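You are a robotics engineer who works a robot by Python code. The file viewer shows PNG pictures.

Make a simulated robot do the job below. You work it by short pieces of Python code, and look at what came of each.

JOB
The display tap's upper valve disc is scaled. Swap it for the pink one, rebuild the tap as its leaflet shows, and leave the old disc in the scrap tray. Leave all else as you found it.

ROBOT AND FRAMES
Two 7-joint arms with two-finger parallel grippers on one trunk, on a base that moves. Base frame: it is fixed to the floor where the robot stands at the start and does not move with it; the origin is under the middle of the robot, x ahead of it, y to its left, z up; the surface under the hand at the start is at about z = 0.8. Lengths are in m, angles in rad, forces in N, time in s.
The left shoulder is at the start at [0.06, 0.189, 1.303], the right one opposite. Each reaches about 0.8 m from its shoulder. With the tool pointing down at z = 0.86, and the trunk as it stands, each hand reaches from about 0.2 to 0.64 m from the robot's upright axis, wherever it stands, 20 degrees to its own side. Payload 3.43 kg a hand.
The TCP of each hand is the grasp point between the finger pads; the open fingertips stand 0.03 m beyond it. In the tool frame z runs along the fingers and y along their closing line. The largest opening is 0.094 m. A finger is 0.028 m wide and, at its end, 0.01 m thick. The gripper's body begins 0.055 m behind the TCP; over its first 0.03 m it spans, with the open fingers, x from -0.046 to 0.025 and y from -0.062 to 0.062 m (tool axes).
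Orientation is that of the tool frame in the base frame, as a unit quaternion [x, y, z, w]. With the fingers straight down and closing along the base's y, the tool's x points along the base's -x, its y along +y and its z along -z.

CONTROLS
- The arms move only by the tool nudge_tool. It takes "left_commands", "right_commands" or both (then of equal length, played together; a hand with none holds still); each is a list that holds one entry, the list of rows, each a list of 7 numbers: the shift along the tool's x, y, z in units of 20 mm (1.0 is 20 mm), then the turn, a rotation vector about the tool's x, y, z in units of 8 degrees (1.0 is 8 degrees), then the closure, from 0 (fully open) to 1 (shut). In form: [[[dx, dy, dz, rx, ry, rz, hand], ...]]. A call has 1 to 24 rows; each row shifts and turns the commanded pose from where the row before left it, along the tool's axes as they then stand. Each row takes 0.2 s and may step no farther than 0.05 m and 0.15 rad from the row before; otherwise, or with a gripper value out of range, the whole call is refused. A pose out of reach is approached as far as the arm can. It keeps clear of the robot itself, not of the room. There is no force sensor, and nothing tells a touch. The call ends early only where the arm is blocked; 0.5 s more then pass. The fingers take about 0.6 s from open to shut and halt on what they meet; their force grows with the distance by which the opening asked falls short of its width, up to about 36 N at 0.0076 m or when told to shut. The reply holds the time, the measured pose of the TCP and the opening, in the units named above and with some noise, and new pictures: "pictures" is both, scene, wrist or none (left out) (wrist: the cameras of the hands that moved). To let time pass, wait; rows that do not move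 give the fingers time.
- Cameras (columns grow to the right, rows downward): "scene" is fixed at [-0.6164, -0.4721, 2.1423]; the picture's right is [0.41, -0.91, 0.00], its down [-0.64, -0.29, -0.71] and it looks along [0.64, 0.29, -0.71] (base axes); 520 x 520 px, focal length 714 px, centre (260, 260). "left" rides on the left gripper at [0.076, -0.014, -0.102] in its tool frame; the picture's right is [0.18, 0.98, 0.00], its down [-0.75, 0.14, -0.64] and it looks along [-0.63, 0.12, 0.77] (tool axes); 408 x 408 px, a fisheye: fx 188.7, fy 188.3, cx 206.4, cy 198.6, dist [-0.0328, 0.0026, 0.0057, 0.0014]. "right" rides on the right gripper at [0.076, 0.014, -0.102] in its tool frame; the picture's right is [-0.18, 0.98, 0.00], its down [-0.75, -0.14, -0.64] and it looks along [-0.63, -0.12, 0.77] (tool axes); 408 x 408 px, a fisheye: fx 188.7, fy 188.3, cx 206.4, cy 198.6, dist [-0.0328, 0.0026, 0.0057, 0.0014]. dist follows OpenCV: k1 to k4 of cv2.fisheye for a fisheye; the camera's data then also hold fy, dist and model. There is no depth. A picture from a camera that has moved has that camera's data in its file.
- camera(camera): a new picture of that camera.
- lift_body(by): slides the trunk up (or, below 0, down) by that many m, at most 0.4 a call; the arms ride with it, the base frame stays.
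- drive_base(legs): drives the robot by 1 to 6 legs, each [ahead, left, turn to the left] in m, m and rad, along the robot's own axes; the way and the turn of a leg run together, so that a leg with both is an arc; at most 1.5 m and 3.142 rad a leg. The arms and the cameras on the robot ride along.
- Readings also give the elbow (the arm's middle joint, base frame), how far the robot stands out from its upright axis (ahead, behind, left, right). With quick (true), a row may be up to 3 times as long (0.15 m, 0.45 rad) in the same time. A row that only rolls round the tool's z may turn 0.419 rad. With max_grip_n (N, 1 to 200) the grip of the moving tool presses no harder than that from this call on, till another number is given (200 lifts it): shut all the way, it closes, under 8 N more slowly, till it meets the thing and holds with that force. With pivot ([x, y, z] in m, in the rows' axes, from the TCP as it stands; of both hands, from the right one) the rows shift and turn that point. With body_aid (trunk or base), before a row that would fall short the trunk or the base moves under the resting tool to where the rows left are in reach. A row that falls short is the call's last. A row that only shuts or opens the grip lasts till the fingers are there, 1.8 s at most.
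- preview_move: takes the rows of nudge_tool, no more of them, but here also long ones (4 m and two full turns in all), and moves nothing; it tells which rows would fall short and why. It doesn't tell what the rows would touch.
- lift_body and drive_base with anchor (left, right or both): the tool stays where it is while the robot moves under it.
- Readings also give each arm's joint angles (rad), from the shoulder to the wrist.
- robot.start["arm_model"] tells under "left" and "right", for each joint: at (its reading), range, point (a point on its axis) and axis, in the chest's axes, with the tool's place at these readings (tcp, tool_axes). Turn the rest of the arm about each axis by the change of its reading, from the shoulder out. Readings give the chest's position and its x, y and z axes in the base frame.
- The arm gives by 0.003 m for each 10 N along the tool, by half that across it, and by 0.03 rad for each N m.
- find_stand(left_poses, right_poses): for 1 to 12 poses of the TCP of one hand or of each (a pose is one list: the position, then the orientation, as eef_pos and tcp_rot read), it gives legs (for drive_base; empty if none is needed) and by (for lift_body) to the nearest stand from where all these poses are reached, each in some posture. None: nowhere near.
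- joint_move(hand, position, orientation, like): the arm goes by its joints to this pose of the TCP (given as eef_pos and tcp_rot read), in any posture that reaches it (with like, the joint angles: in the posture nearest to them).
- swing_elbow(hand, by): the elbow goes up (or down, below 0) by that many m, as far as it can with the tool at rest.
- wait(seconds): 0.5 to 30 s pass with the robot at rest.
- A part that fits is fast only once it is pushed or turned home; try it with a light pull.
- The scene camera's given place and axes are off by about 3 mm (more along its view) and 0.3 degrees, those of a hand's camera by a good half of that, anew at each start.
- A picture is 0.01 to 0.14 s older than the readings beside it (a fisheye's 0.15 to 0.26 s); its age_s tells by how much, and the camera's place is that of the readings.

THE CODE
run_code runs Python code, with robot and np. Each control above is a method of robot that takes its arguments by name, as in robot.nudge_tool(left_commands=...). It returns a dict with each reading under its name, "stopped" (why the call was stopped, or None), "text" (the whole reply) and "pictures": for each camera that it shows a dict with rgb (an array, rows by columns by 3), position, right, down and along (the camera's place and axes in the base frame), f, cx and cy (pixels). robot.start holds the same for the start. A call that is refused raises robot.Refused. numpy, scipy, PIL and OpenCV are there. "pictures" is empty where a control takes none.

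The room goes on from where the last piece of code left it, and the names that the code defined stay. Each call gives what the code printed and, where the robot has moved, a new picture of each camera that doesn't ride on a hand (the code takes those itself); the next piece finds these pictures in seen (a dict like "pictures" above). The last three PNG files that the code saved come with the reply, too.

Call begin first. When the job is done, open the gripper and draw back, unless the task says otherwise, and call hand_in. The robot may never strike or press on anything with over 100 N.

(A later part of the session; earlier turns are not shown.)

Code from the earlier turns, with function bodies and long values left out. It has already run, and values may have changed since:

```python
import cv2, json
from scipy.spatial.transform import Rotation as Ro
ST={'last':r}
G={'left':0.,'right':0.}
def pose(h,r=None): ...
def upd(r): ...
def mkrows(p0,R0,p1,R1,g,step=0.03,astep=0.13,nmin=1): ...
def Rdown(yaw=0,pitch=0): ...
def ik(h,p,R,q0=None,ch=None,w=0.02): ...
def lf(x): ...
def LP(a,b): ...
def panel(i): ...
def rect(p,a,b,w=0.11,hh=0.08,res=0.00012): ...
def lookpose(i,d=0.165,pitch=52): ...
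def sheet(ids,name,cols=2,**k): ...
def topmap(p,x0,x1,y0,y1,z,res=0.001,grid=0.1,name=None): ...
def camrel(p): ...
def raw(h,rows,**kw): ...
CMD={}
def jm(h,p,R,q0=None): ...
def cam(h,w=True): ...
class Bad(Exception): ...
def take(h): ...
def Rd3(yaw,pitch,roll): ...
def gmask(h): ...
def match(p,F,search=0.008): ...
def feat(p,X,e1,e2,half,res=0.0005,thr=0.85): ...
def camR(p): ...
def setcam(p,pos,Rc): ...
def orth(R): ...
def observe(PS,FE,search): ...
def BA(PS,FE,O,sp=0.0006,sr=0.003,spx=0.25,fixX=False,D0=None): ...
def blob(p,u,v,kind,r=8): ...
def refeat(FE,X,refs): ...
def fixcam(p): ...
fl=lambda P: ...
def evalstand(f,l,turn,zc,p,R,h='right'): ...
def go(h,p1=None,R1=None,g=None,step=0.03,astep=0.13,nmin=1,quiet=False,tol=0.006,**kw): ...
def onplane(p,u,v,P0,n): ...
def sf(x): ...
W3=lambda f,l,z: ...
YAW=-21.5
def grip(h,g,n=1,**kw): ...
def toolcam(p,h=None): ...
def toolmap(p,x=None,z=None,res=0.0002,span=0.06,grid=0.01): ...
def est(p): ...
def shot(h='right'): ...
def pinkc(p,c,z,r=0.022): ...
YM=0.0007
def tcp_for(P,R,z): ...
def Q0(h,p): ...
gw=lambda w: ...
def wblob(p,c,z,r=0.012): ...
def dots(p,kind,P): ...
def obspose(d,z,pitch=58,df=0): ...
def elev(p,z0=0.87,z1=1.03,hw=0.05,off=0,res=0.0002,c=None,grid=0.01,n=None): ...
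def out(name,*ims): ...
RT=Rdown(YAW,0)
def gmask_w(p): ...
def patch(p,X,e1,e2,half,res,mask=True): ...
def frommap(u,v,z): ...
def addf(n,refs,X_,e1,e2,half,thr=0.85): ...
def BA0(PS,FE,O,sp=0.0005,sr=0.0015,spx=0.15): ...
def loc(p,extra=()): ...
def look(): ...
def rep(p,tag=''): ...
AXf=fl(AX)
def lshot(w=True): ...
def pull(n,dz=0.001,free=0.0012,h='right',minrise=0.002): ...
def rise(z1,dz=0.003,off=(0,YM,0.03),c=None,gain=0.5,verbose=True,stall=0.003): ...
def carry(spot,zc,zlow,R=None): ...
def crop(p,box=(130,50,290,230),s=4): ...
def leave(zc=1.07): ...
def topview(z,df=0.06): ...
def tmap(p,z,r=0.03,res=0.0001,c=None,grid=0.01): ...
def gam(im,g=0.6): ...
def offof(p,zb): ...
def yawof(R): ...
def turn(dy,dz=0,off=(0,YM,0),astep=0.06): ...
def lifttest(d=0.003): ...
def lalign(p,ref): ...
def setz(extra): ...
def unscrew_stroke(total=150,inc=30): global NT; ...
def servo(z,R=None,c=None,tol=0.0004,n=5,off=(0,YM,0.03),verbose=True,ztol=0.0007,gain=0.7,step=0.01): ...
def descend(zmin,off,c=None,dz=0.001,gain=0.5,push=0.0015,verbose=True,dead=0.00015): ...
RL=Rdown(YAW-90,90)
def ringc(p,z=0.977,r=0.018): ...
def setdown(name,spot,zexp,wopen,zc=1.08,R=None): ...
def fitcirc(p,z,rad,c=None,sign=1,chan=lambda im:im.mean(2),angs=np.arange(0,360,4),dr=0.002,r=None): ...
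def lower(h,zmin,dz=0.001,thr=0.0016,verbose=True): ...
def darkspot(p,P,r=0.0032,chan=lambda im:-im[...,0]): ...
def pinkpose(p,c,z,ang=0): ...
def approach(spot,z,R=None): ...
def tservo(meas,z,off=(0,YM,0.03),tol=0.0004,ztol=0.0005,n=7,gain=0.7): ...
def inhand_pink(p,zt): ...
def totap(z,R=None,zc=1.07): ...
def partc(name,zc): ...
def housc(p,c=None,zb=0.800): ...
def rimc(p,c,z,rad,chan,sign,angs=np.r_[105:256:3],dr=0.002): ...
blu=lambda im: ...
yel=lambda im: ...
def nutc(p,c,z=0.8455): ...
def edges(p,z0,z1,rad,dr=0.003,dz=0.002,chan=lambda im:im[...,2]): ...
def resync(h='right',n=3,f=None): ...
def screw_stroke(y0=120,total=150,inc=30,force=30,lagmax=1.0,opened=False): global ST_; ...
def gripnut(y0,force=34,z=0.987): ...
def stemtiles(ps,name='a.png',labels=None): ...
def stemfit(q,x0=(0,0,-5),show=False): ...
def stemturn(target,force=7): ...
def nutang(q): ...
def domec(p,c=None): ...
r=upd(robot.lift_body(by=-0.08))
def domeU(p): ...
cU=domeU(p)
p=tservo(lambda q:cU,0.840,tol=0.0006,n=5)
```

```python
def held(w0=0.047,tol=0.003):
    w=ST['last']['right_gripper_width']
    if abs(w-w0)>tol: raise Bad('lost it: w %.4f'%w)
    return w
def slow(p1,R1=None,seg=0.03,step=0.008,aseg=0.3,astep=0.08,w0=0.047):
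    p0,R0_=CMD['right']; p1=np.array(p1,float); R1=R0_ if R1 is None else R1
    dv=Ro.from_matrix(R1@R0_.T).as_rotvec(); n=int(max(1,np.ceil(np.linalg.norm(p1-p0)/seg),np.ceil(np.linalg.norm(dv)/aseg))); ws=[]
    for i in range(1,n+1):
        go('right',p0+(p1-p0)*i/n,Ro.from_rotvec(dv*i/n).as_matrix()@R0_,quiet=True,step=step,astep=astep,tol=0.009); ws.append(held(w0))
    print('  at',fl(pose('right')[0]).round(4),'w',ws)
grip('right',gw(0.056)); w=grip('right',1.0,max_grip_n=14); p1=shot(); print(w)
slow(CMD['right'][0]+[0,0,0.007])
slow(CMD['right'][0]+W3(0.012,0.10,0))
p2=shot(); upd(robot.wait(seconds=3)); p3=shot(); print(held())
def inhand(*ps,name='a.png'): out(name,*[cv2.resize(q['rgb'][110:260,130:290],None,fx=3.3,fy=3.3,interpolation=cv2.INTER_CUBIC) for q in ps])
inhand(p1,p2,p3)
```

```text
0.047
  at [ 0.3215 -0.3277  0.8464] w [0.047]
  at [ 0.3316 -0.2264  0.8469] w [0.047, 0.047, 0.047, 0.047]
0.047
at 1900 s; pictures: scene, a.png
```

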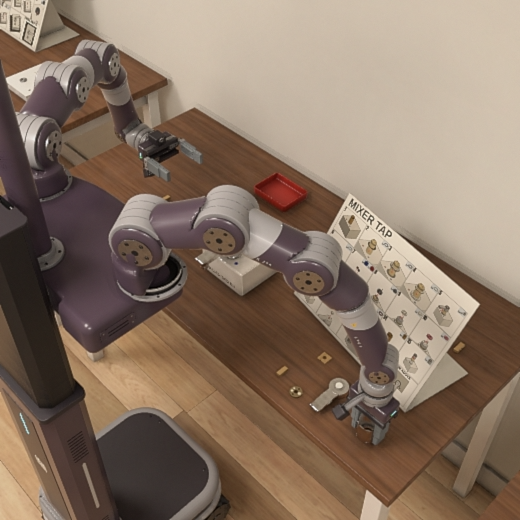

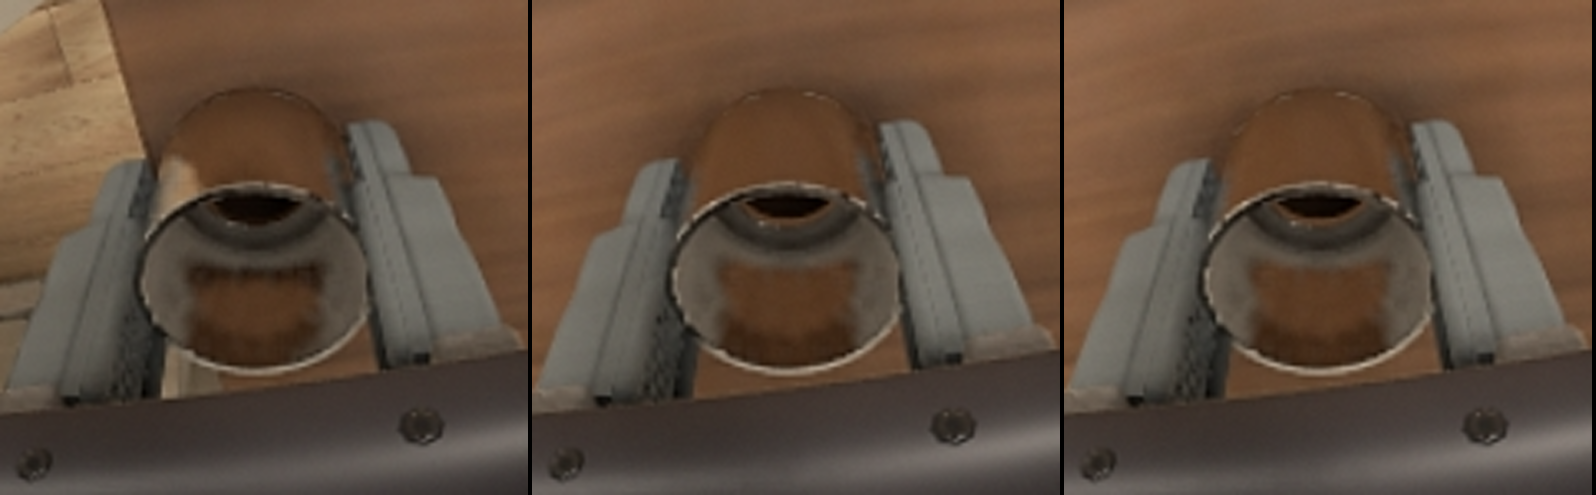

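```python
cW=W3(0.40,0.12,0.825)
slow(CMD['right'][0]+[0,0,0.035])
slow(W3(0.37,-0.06,0.882),seg=0.06,step=0.012); resync(n=2,f=shot)
slow(tcp_for(cW,RT,0.880),seg=0.06,step=0.012); resync(n=2,f=shot)
slow(tcp_for(cW,RT,0.850)); resync(n=2,f=shot)
slow(tcp_for(cW,RT,0.845))
p,hit=lower('right',0.835); print(hit)
go('right',[*CMD['right'][0][:2],p['P'][2]+0.0003],quiet=True,tol=0.01); p=shot(); pdn=p
grip('right',gw(0.062)); resync(n=2,f=shot); p=shot()
cU=W3(*fl(pdn['P'])[:2],0.85); cU=domeU(p); print('dome at',fl(cU))
inhand(pdn,p)
oC=np.array([0,YM,0.018])
def pv(poses):
    p0,R0_=CMD['right']; rows=[]
    for P,R in poses: rows+=mkrows(p0,R0_,P,R,G['right'],0.2,0.6,1); p0,R0_=P,R
    print(len(rows),robot.preview_move(right_commands=[rows])['text'])
cC=np.array([cU[0],cU[1],0.825]); at=lambda R,dz=0:(cC+[0,0,dz]-R@oC,R)
for psi in (45,57):
    pv([at(Rdown(YAW-60)),at(Rdown(YAW+psi-180)),at(Rdown(YAW+psi-180,-45)),at(Rdown(YAW+psi-180,-45),0.04),at(Rdown(YAW+psi,45)@Ro.from_euler('z',90,degrees=True).as_matrix(),0.04),at(Rdown(YAW+psi,45),0.04),at(Rdown(YAW+psi,45))])
    for R in (Rdown(YAW+psi-180,-45),Rdown(YAW+psi,45)):
        for j5 in (-1.3,1.3):
            q0=np.array(ST['last']['right_joint angles']); q0[4]=j5; q0[5]=0.7; q0[6]=0
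            q,e=ik('right',*at(R),q0,w=0.003); print(psi,q.round(2),round(e,4))
print(ST['last']['right_joint angles'])
```

```text
at [ 0.3327 -0.2287  0.8815] w [0.047, 0.047]
  at [ 0.37   -0.0583  0.8822] w [0.047, 0.047, 0.047]
resync right dP flz [0.2 1.7 0.2] dang [ 0.31 -0.07 -0.02]
  at [0.4005 0.1188 0.8813] w [0.047, 0.047, 0.047, 0.047]
resync right dP flz [ 0.3 -1.   1.2] dang [ 0.01 -0.01 -0.05]
  at [0.3993 0.1185 0.8498] w [0.047, 0.047]
resync right dP flz [-1.3 -1.   0.3] dang [-0.02 -0.01  0.07]
  at [0.4015 0.1194 0.846 ] w [0.047]
  cmd z 0.8440  z 0.8443 err [ 1.1 -1.   0.3] 0.047
  cmd z 0.8430  z 0.8421 err [ 0.4 -0.2 -0.9] 0.047
  cmd z 0.8420  z 0.8408 err [ 1.3  0.2 -1.2] 0.047
  cmd z 0.8410  z 0.8408 err [ 1.1  0.1 -0.2] 0.047
  cmd z 0.8400  z 0.8393 err [ 1.9  0.2 -0.7] 0.047
  cmd z 0.8390  z 0.8392 err [2.3 1.2 0.2] 0.047
  cmd z 0.8380  z 0.8391 err [2.4 1.1 1.1] 0.047
  cmd z 0.8370  z 0.8391 err [2.5 0.7 2.1] 0.047
  cmd z 0.8360  z 0.8390 err [2.6 0.6 3. ] 0.0469
True
resync right dP flz [ 2.1 -0.7 -1.4] dang [ 0.02  0.04 -0.03]
dome at [0.4006 0.1197 0.85  ]
15 right hand would fall short: row 14, 15 (row 14: joint 3, 7 at its end (1 is at the shoulder); short by 0.001 m and 0.052 rad; another posture of the arm reaches the last pose; with body_aid the robot looks for a place from which the rows are in reach)
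45 [-0.14  0.6   1.64  0.98 -2.84  0.6  -0.76] 1.316
45 [ 0.6   1.    1.13  1.2   1.93  0.83 -0.24] 0.0
45 [ 0.6   1.    1.13  1.19 -1.22 -0.83 -0.23] 0.0
45 [ 0.61  0.8   1.64  0.62  1.63  0.77 -2.98] 0.074
14 every row is in reach
57 [ 0.61  0.85  1.53  0.65 -1.71 -0.8  -2.98] 0.0
57 [ 0.61  1.04  1.02  1.17  1.64  0.79 -0.13] 0.0
57 [ 0.61  1.08  0.95  1.22 -1.48 -0.79 -0.16] 0.0
57 [ 0.61  0.86  1.52  0.65  1.43  0.79 -2.98] 0.0
[0.086, 0.866, 0.944, 1.306, 0.002, 0.026, -0.075]
at 1929 s; pictures: scene, a.png
```

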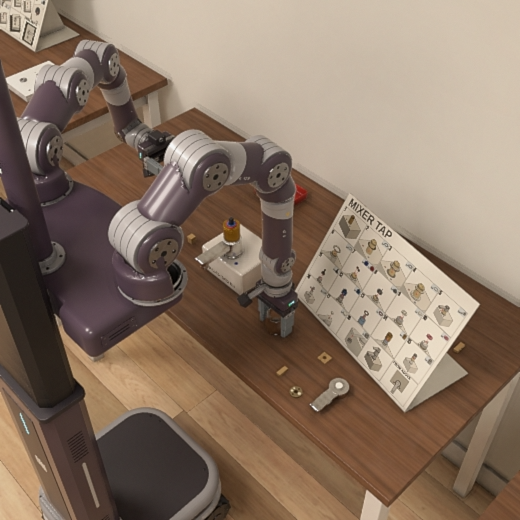

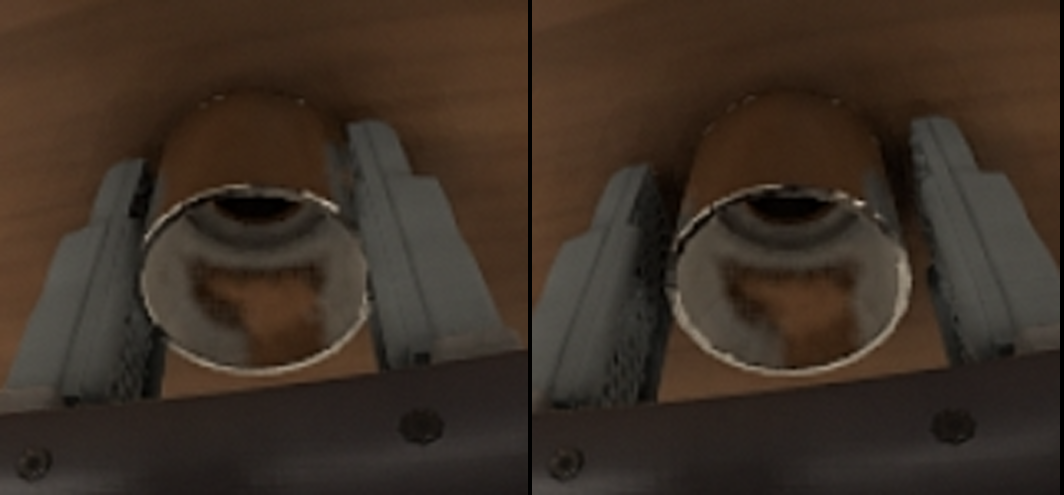

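```python
grip('right',gw(0.075))
go('right',tcp_for(cC,RT,0.93),RT,quiet=True,step=0.015,tol=0.01); resync(n=2,f=shot)
psi=57; RU=Rdown(YAW+psi-180,-45); RD=Rdown(YAW+psi,45); RV=Rdown(YAW+psi-180)
J=lambda:ST['last']['right_joint angles']
go('right',*at(RV,0.09),tol=0.012); print(J())
go('right',*at(Rdown(YAW+psi-180,-10),0.09),astep=0.03,tol=0.012); print(J())
go('right',*at(RU,0.09),astep=0.07,tol=0.012); print(J()); resync(n=2,f=shot)
Rz=lambda a:Ro.from_euler('z',a,degrees=True).as_matrix()
for sg in (1,-1): pv([at(RU@Rz(sg*90),0.045),at(RU@Rz(sg*170),0.045),at(RD,0.045),at(RD,0.0)])
p=shot(); out('a.png',cv2.resize(p['rgb'],None,fx=2,fy=2,interpolation=cv2.INTER_CUBIC))
```

```text
resync right dP flz [-2.8  0.3  1. ] dang [-0.1   0.13 -0.12]
right at [ 0.4201 -0.034   0.9343] err [3.9 0.9 1.3] ang [-0.07 -0.14 -0.22] w 0.0749 j6 0.127
[0.077, 0.51, 0.953, 1.546, -0.007, 0.127, 2.089]
right at [ 0.4149 -0.0363  0.9328] err [1.2 0.4 0.1] ang [-0.13 -0.16 -0.1 ] w 0.0749 j6 0.253
[0.195, 0.199, 1.473, 1.203, 0.698, 0.253, 1.288]
right at [ 0.4085 -0.0428  0.928 ] err [ 2.6 -0.6  0.3] ang [-0.18 -0.    0.21] w 0.0749 j6 0.803
[0.613, 0.382, 1.616, 0.969, 1.375, 0.803, 0.236]
resync right dP flz [2.4 1.4 0.6] dang [-0.17 -0.08  0.28]
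8 every row is in reach
8 every row is in reach
at 1941 s; pictures: scene, a.png
```

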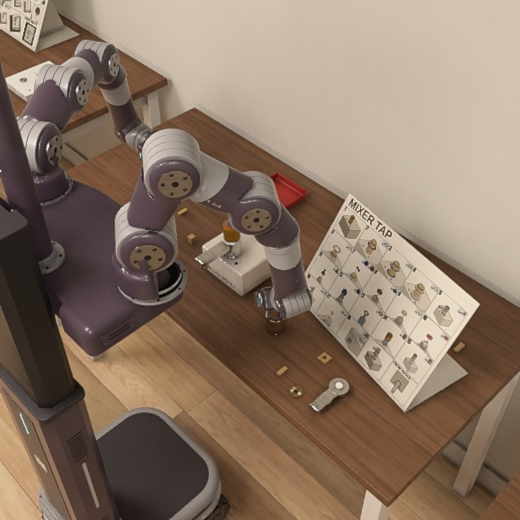

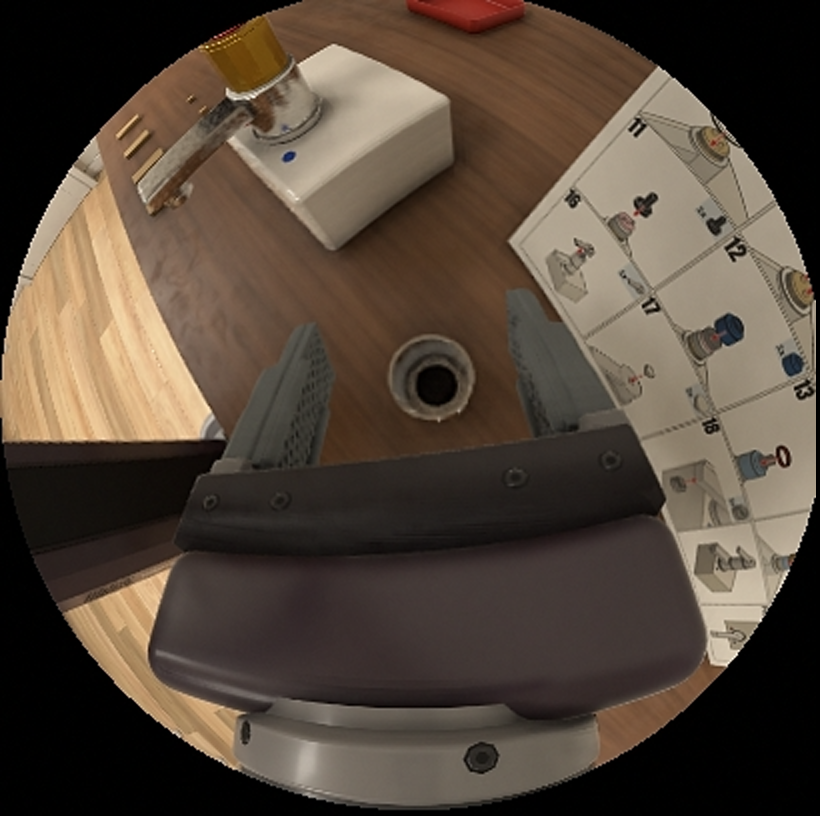

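```python
def roll(Rfrom,total,dz,n=6,chk=None):
    for i in range(1,n+1):
        go('right',*at(Rfrom@Rz(total*i/n),dz),quiet=True,astep=0.09,tol=0.012)
        if chk: held(chk)
    print('rolled',J(),fl(pose('right')[0]+pose('right')[1]@oC).round(4),ST['last']['right_gripper_width'])
roll(RU,-180,0.09); sR=robot.camera(camera='scene')['pictures']['scene']; OL=lshot()
roll(RD,180,0.09); resync(n=2,f=shot)
go('right',*at(RU,0.05),quiet=True,step=0.015,tol=0.01); resync(n=2,f=shot); p=shot()
def domeR(p,c,z=0.85,angs=np.r_[0:360:4]): return rimc(p,c,z,0.0238,lambda im:im[...,2],-1,angs=angs,dr=0.003)
cU=domeR(p,cU); print('dome',fl(cU)); cC=np.array([cU[0],cU[1],0.825])
go('right',*at(RU,0.02),quiet=True,step=0.01,tol=0.01); resync(n=2,f=shot); p=shot(); print('dome',fl(domeR(p,cU)))
out('a.png',cv2.resize(p['rgb'],None,fx=2,fy=2,interpolation=cv2.INTER_CUBIC),cv2.resize(sR['rgb'][220:400,200:380],None,fx=4.5,fy=4.5,interpolation=cv2.INTER_CUBIC))
```

```text
rolled [0.623, 0.501, 1.682, 0.775, 1.356, 0.806, -2.889] [0.3989 0.1186 0.9144] 0.0749
rolled [0.625, 0.822, 1.019, 1.401, 1.641, 0.789, -0.143] [0.3992 0.119  0.9146] 0.0749
resync right dP flz [-1.9  0.2 -0.5] dang [ 0.05 -0.06 -0.37]
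resync right dP flz [ 0.6 -0.8 -0.5] dang [ 0.12 -0.06  0.31]
dome [0.402 0.119 0.85 ]
resync right dP flz [0.8 0.3 1.5] dang [ 0.21  0.03 -0.31]
dome [0.4022 0.1187 0.85  ]
at 1967 s; pictures: scene, a.png
```

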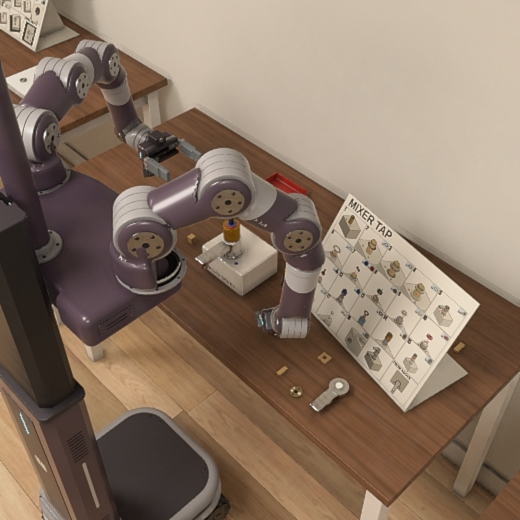

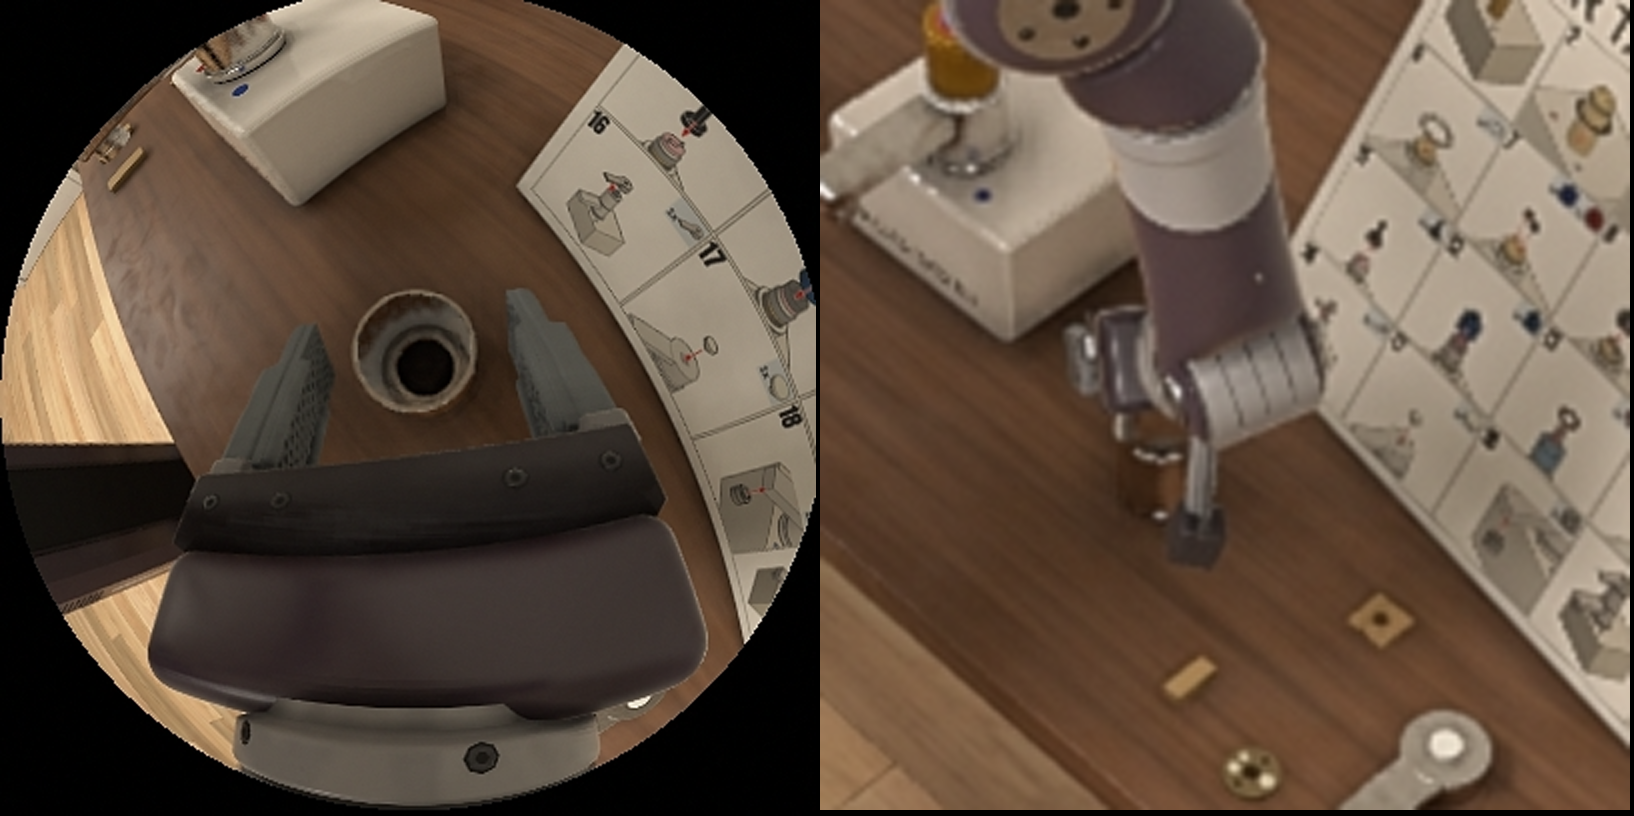

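```python
def centre(R,dz=0,n=4,tol=0.0007):
    go('right',*at(R,dz),quiet=True,step=0.006,tol=0.01)
    for i in range(n):
        ps=[shot() for k in range(2)]; e=np.mean([q['P']+q['Rt']@oC for q in ps],0)-cC-[0,0,dz]
        if np.abs(e).max()<tol or i==n-1: break
        go('right',CMD['right'][0]-0.7*e,quiet=True,tol=0.01)
    print('centre',i,(fl(e)*1000).round(1)); CMD['right']=(np.mean([q['P'] for q in ps],0),CMD['right'][1]); return ps[-1]
centre(RU,0.006,n=2); p=centre(RU,0.001)
for sg in (1,-1): pv([at(RU,0.045),at(RU@Rz(sg*90),0.045),at(RU@Rz(sg*170),0.045),at(RD,0.045),at(RD,0.0)])
print(J())
grip('right',gw(0.056)); w=grip('right',1.0,max_grip_n=14); p1=shot(); print(w)
slow(CMD['right'][0]+[0,0,0.010]); p2=shot()
inhand(p,p1,p2)
```

```text
centre 0 [-0.6  0.3  0.6]
centre 3 [-0.7  0.5  0.4]
9 every row is in reach
9 every row is in reach
[0.616, 1.183, 0.956, 1.101, 1.651, 0.782, -0.147]
0.0478
  at [0.3949 0.1084 0.848 ] w [0.0478]
at 1979 s; pictures: scene, a.png
```

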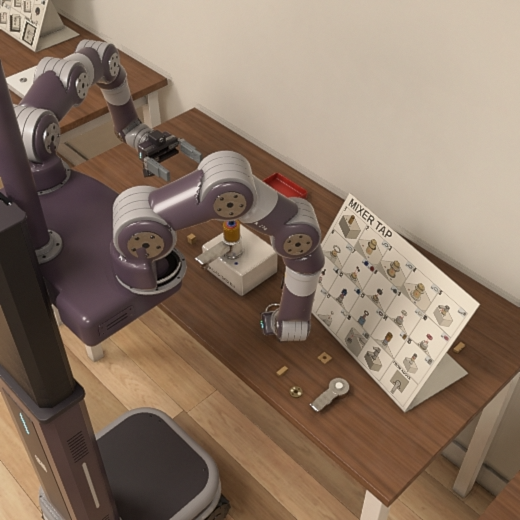

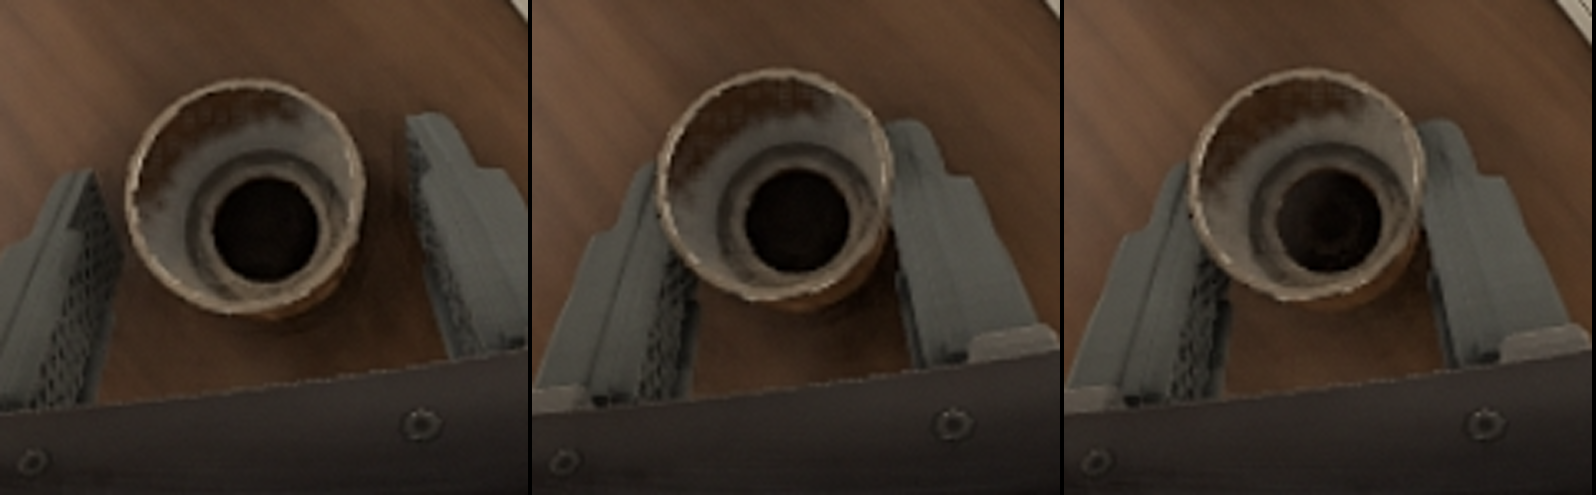

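```python
slow(at(RU,0.04)[0],w0=0.0475)
roll(RU,180,0.04,n=8,chk=0.0475); resync(n=2,f=shot); p3=shot()
slow(at(RD,0.012)[0],RD,w0=0.0475); resync(n=2,f=shot); p4=shot(); print(J())
sR=robot.camera(camera='scene')['pictures']['scene']
out('a.png',cv2.resize(p4['rgb'],None,fx=2,fy=2,interpolation=cv2.INTER_CUBIC),cv2.resize(sR['rgb'][240:420,200:380],None,fx=4.5,fy=4.5,interpolation=cv2.INTER_CUBIC))
```

```text
at [0.3956 0.1071 0.8762] w [0.0478]
rolled [0.613, 1.292, 0.449, 1.637, 1.782, 0.801, 2.808] [0.4047 0.1186 0.8652] 0.048
resync right dP flz [ 2.3 -0.6  0.3] dang [-0.44  0.14  0.  ]
  at [0.3954 0.1079 0.8492] w [0.048]
resync right dP flz [-0.6  0.4 -0.1] dang [-0.09 -0.1   0.12]
[0.62, 1.393, 0.438, 1.545, 1.772, 0.806, 2.806]
at 1996 s; pictures: scene, a.png
```

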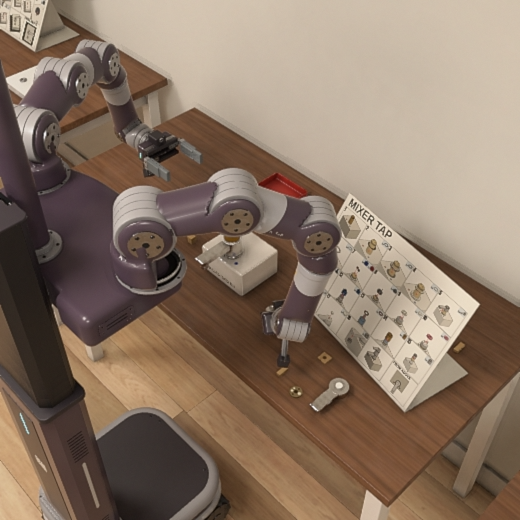

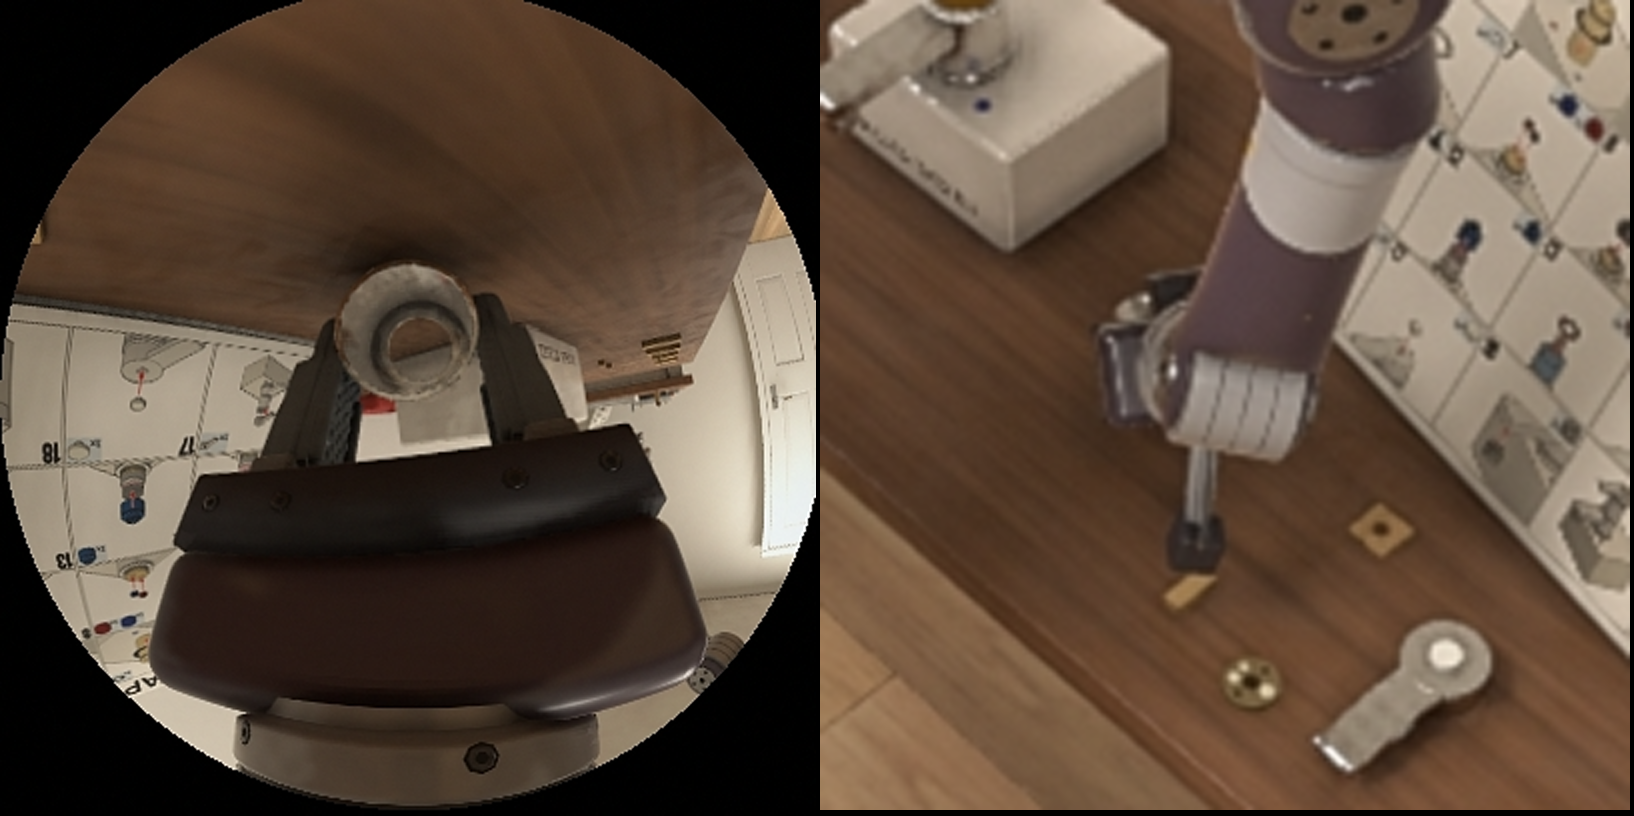

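```python
slow(CMD['right'][0]-[0,0,0.005],w0=0.0475); resync(n=2,f=shot)
p,hit=lower('right',0.833); print(hit)
go('right',[*CMD['right'][0][:2],p['P'][2]-0.0003],quiet=True,tol=0.01); p1=shot()
print(grip('right',gw(0.053),max_grip_n=7)); p2=shot(); upd(robot.wait(seconds=1.0)); print(grip('right',gw(0.060))); upd(robot.wait(seconds=1.5)); p3=shot(); resync(n=2,f=shot)
inhand(p1,p2,p3); print(fl(p3['P']+p3['Rt']@oC))
```

```text
at [0.3959 0.1065 0.8458] w [0.048]
resync right dP flz [ 1.4 -1.2  1.3] dang [-0.03 -0.06 -0.03]
  cmd z 0.8449  z 0.8447 err [-1.6 -0.1 -0.2] 0.048
  cmd z 0.8439  z 0.8423 err [-2.1 -0.3 -1.6] 0.048
  cmd z 0.8429  z 0.8416 err [-2.2  0.8 -1.3] 0.0477
  cmd z 0.8419  z 0.8416 err [-2.2  0.9 -0.3] 0.0477
  cmd z 0.8409  z 0.8406 err [-1.5  1.  -0.3] 0.0477
  cmd z 0.8399  z 0.8406 err [-1.3  1.2  0.7] 0.0477
  cmd z 0.8389  z 0.8405 err [-1.2  0.9  1.6] 0.0477
True
0.0523
0.0595
resync right dP flz [-2.2  0.3 -1.7] dang [0.25 0.23 0.08]
[0.4004 0.1185 0.8258]
at 2012 s; pictures: scene, a.png
```

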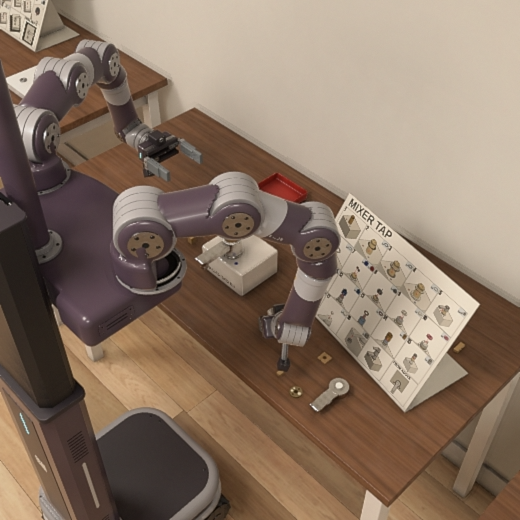

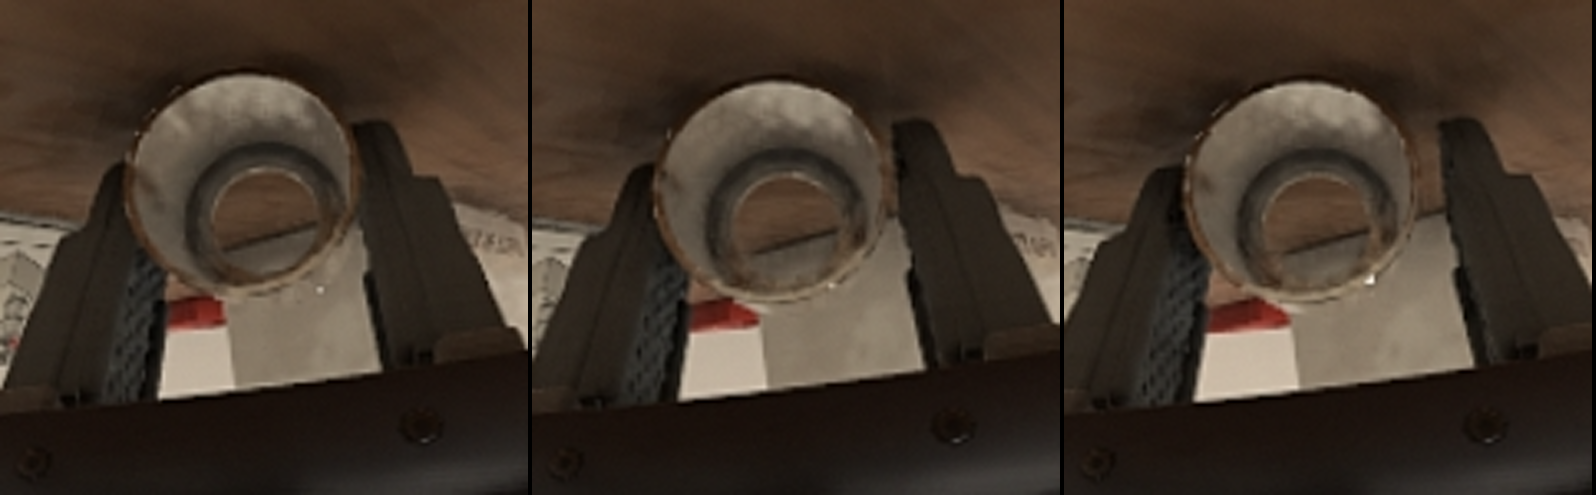

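```python
grip('right',gw(0.075),max_grip_n=14)
go('right',at(RD,0.09)[0],RD,quiet=True,step=0.012,tol=0.01); resync(n=2,f=shot)
roll(RD,-180,0.09); resync(n=2,f=shot); pU=shot()
go('right',*at(Rdown(YAW+psi-180,-12),0.09),astep=0.07,tol=0.012); print(J())
go('right',*at(RV,0.09),astep=0.03,tol=0.012); print(J()); resync(n=2,f=shot); p=shot()
out('a.png',cv2.resize(p['rgb'],None,fx=1.6,fy=1.6,interpolation=cv2.INTER_CUBIC),gam(tmap(pU,0.824,0.05,0.00018,c=cC),0.7),gam(tmap(p,0.824,0.05,0.00018,c=cC),0.7))
```

```text
resync right dP flz [ 0.5 -1.8  0.2] dang [0.15 0.07 0.15]
rolled [0.616, 0.794, 1.073, 1.356, 1.628, 0.789, -0.124] [0.4015 0.1211 0.9144] 0.0742
resync right dP flz [-0.7  1.9 -0.7] dang [-0.05 -0.25 -0.14]
right at [ 0.4172 -0.0375  0.9337] err [3.  0.7 1.1] ang [-0.13  0.16 -0.27] w 0.0742 j6 0.201
[0.22, 0.616, 0.983, 1.52, 1.843, 0.201, 0.101]
right at [ 0.4184 -0.0352  0.9311] err [ 1.2  0.9 -1.9] ang [ 0.11  0.03 -0.22] w 0.0742 j6 0.002
[0.084, 0.794, 0.651, 1.7, 1.836, 0.002, 0.243]
resync right dP flz [ 0.5  1.4 -0.5] dang [ 0.04  0.22 -0.3 ]
at 2033 s; pictures: scene, a.png
```

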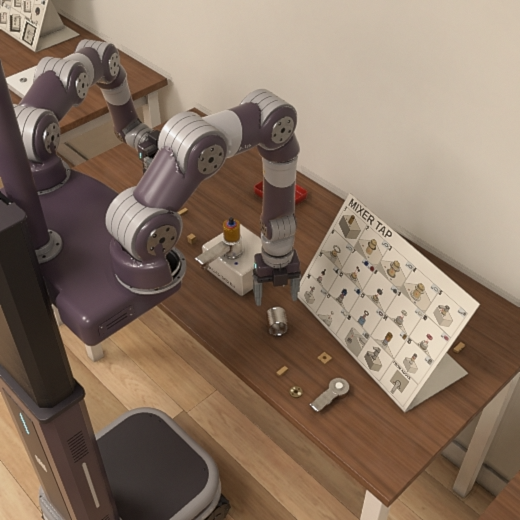

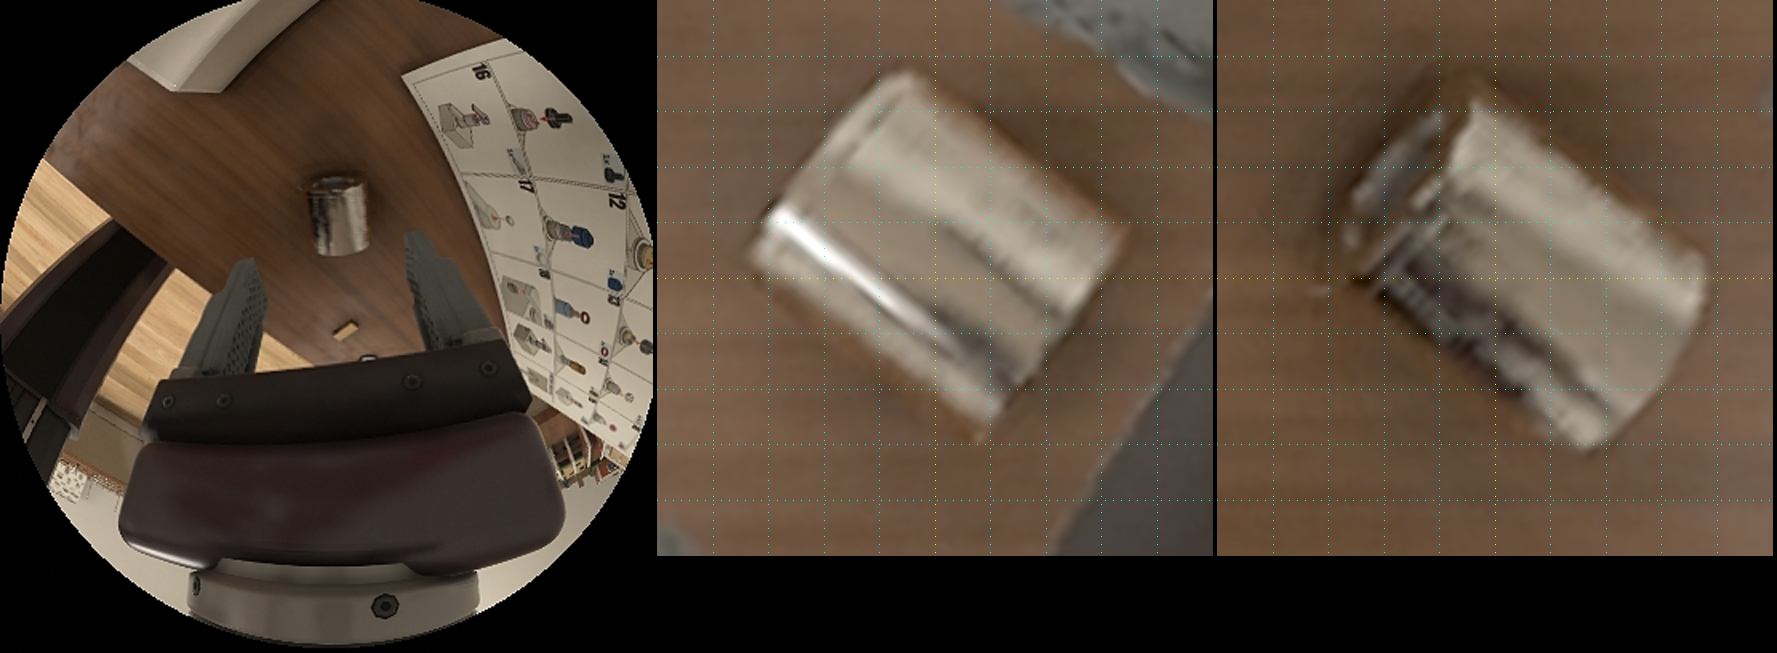

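```python
cC=cC+W3(0.0045,-0.0009,0); cC[2]=0.824; RV=Rdown(YAW+54-180)
go('right',*at(RV,0.045),step=0.012,tol=0.01); resync(n=2,f=shot); print(J())
go('right',*at(RV,0.010),step=0.008,tol=0.01); resync(n=2,f=shot); print(J())
p=centre(RV,-0.002)
grip('right',gw(0.056)); w=grip('right',1.0,max_grip_n=14); p1=shot(); print(w)
slow(CMD['right'][0]+[0,0,0.012],w0=0.0475); p2=shot()
for i in range(1,7):
    go('right',*at(Rdown(YAW-126+183*i/6),0.010),quiet=True,astep=0.09,tol=0.012); held(0.0475)
print(J()); resync(n=2,f=shot); p3=shot()
inhand(p,p1,p3)
```

```text
right at [ 0.4202 -0.0406  0.8879] err [-0.9 -2.1  0.9] ang [0.08 0.14 0.38] w 0.0742 j6 0.0
resync right dP flz [-0.2 -0.9  1.3] dang [-0.02  0.03  0.35]
[0.091, 0.885, 0.777, 1.478, 1.841, 0.0, 0.271]
right at [ 0.4212 -0.0388  0.8511] err [ 0.1 -0.3 -0.9] ang [-0.47 -0.02 -0.09] w 0.0742 j6 -0.005
resync right dP flz [ 0.5  0.6 -0.6] dang [-0.35 -0.28 -0.12]
[0.082, 0.974, 0.859, 1.3, 1.84, -0.005, 0.29]
centre 3 [-0.5  0.5  0.3]
0.0459
  at [0.4057 0.1179 0.8519] w [0.0459]
[0.094, 0.958, 0.885, 1.272, 0.133, 0.028, -1.21]
resync right dP flz [ 0.2 -0.7  0.7] dang [ 0.25  0.3  -0.29]
at 2058 s; pictures: scene, a.png
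```

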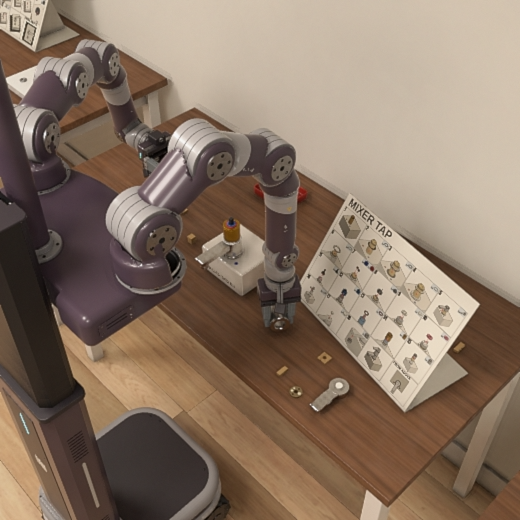

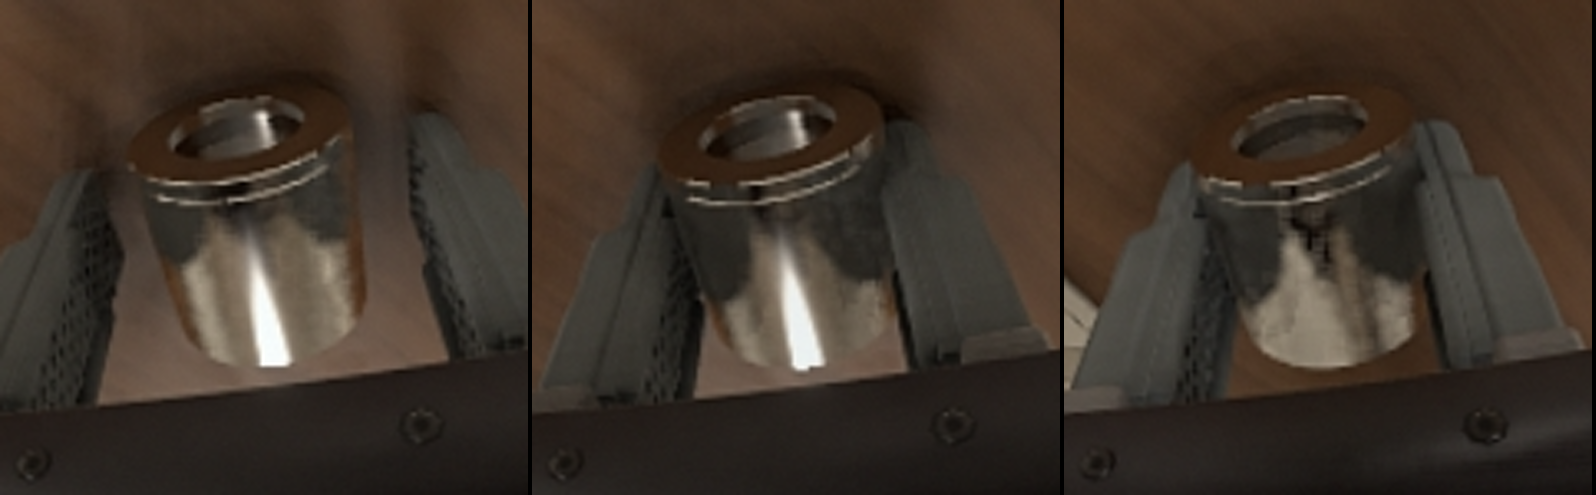

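```python
R57=Rdown(YAW+57)
slow(at(R57,0.003)[0],R57,w0=0.0465); resync(n=2,f=shot)
p,hit=lower('right',0.835); print(hit)
go('right',[*CMD['right'][0][:2],p['P'][2]-0.0003],quiet=True,tol=0.01); p1=shot()
print(grip('right',gw(0.052),max_grip_n=7)); upd(robot.wait(seconds=1.0)); print(grip('right',gw(0.060))); upd(robot.wait(seconds=1.5)); p3=shot(); resync(n=2,f=shot)
cC=p1['P']+p1['Rt']@oC; cC[2]=0.824; print(fl(cC))
grip('right',gw(0.075),max_grip_n=14)
go('right',at(R57,0.09)[0],R57,quiet=True,step=0.012,tol=0.01); resync(n=2,f=shot)
go('right',*at(Rdown(YAW-33),0.09),quiet=True,tol=0.012); go('right',*at(Rdown(YAW-123),0.09),tol=0.012); print(J())
go('right',*at(Rdown(YAW+psi-180,-10),0.09),astep=0.03,tol=0.012); print(J())
go('right',*at(RU,0.09),astep=0.07,tol=0.012); print(J()); resync(n=2,f=shot)
go('right',*at(RU,0.055),quiet=True,step=0.012,tol=0.012); resync(n=2,f=shot); pU=shot()
out('a.png',cv2.resize(pU['rgb'],None,fx=1.6,fy=1.6,interpolation=cv2.INTER_CUBIC),gam(tmap(pU,0.824,0.05,0.000125,c=cC),0.7))
```

```text
at [0.4077 0.1164 0.8446] w [0.0459]
resync right dP flz [ 0.2 -1.1 -0.7] dang [ 0.07 -0.19  0.13]
  cmd z 0.8433  z 0.8443 err [0.4 1.3 0.9] 0.0459
  cmd z 0.8423  z 0.8432 err [-0.8  1.4  0.9] 0.0459
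  cmd z 0.8413  z 0.8410 err [-0.4  2.  -0.3] 0.0459
  cmd z 0.8403  z 0.8399 err [-1.2  2.1 -0.4] 0.0459
  cmd z 0.8393  z 0.8395 err [-1.2  1.9  0.2] 0.0459
  cmd z 0.8383  z 0.8395 err [-1.2  1.9  1.2] 0.0459
  cmd z 0.8373  z 0.8395 err [-1.2  1.9  2.2] 0.0459
True
0.0522
0.0601
resync right dP flz [ 0.2  0.9 -0.2] dang [-0.03  0.19 -0.02]
[0.4055 0.1181 0.824 ]
resync right dP flz [-2.4 -0.7 -0.4] dang [-0.01 -0.14  0.04]
right at [ 0.4214 -0.0387  0.9307] err [ 1.2 -0.5 -1.3] ang [-0.25  0.04  0.03] w 0.0751 j6 0.091
[0.082, 0.62, 0.909, 1.518, -0.052, 0.091, 2.129]
right at [ 0.4185 -0.0392  0.9321] err [0.9 0.8 0.4] ang [-0.39 -0.12 -0.01] w 0.0751 j6 0.243
[0.197, 0.284, 1.492, 1.107, 0.714, 0.243, 1.267]
right at [ 0.4108 -0.0453  0.9258] err [ 1.   0.3 -0.9] ang [ 0.04 -0.2   0.16] w 0.0751 j6 0.806
[0.614, 0.501, 1.587, 0.895, 1.391, 0.806, 0.215]
resync right dP flz [1.  1.4 0. ] dang [-0.07 -0.25  0.05]
resync right dP flz [ 0.3 -2.1 -1.4] dang [0.41 0.15 0.03]
at 2090 s; pictures: scene, a.png
```

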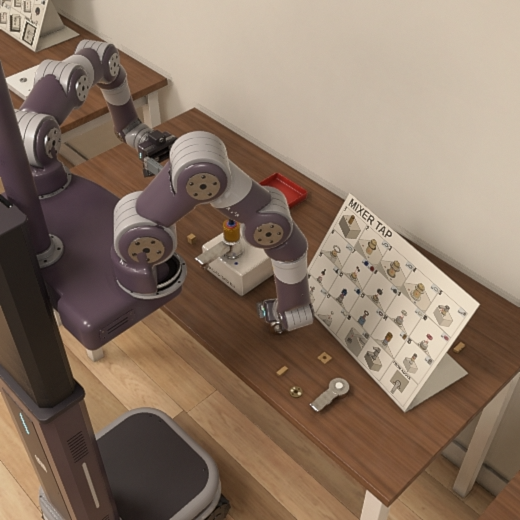

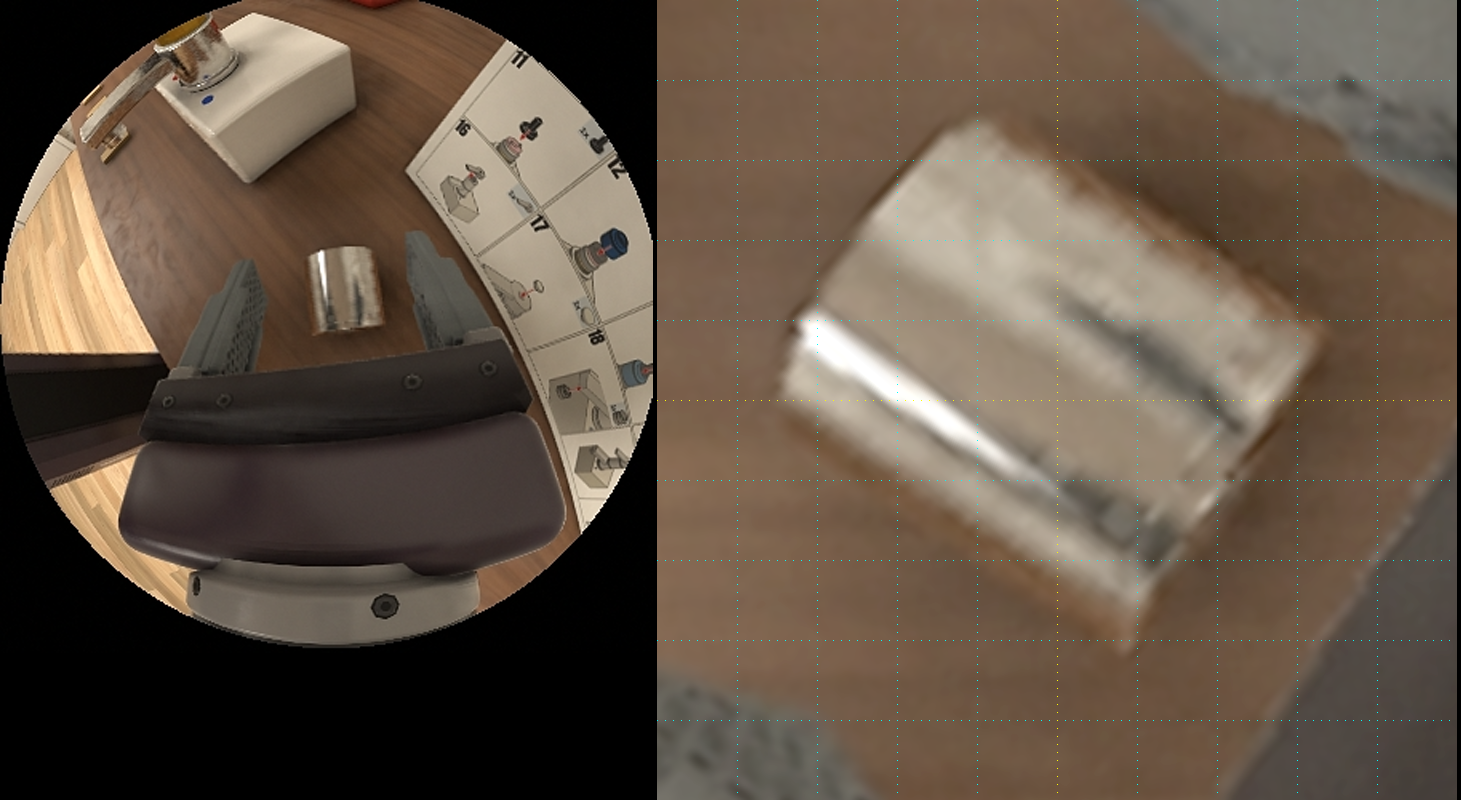

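```python
cC=cC+W3(0.0024,0,0)
go('right',*at(RU,0.02),quiet=True,step=0.01,tol=0.01); resync(n=2,f=shot)
centre(RU,0.006,n=2); p=centre(RU,0.001)
for sg in (1,-1): pv([at(RU,0.045),at(RU@Rz(sg*90),0.045),at(RU@Rz(sg*170),0.045),at(RD,0.045),at(RD,0.0)])
print(J()); sg=-1 if J()[6]>0.1 else 1
grip('right',gw(0.056)); w=grip('right',1.0,max_grip_n=14); p1=shot(); print(w)
slow(CMD['right'][0]+[0,0,0.010],w0=w); p2=shot()
slow(at(RU,0.04)[0],w0=w)
roll(RU,sg*180,0.04,n=8,chk=w); resync(n=2,f=shot); p3=shot()
slow(at(RD,0.012)[0],RD,w0=w); resync(n=2,f=shot); p4=shot(); print(J())
inhand(p1,p2,p4)
out('b.png',cv2.resize(p4['rgb'],None,fx=1.6,fy=1.6,interpolation=cv2.INTER_CUBIC),gam(elev(p4,0.79,0.88,0.04,res=0.00015,c=cC),0.7))
```

```text
resync right dP flz [0.5 0.8 0.4] dang [ 0.02 -0.2   0.02]
centre 1 [ 0.5 -1.   0.4]
centre 1 [-0.3  0.3 -0. ]
9 every row is in reach
9 every row is in reach
[0.607, 0.983, 1.382, 0.689, 1.464, 0.784, 0.119]
0.0501
  at [0.3992 0.1091 0.8475] w [0.0501]
  at [0.4    0.1079 0.8757] w [0.0501]
rolled [0.607, 0.789, 1.682, 0.445, 1.333, 0.808, -2.826] [0.4087 0.1161 0.8639] 0.0501
resync right dP flz [ 0.8 -0.7  0. ] dang [-0.25  0.44 -0.26]
  at [0.4004 0.1075 0.8495] w [0.0501]
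resync right dP flz [-1.   1.2  0.1] dang [-0.16 -0.22  0.3 ]
[0.609, 0.949, 1.52, 0.518, 1.4, 0.801, -2.939]
at 2119 s; pictures: scene, a.png, b.png
```

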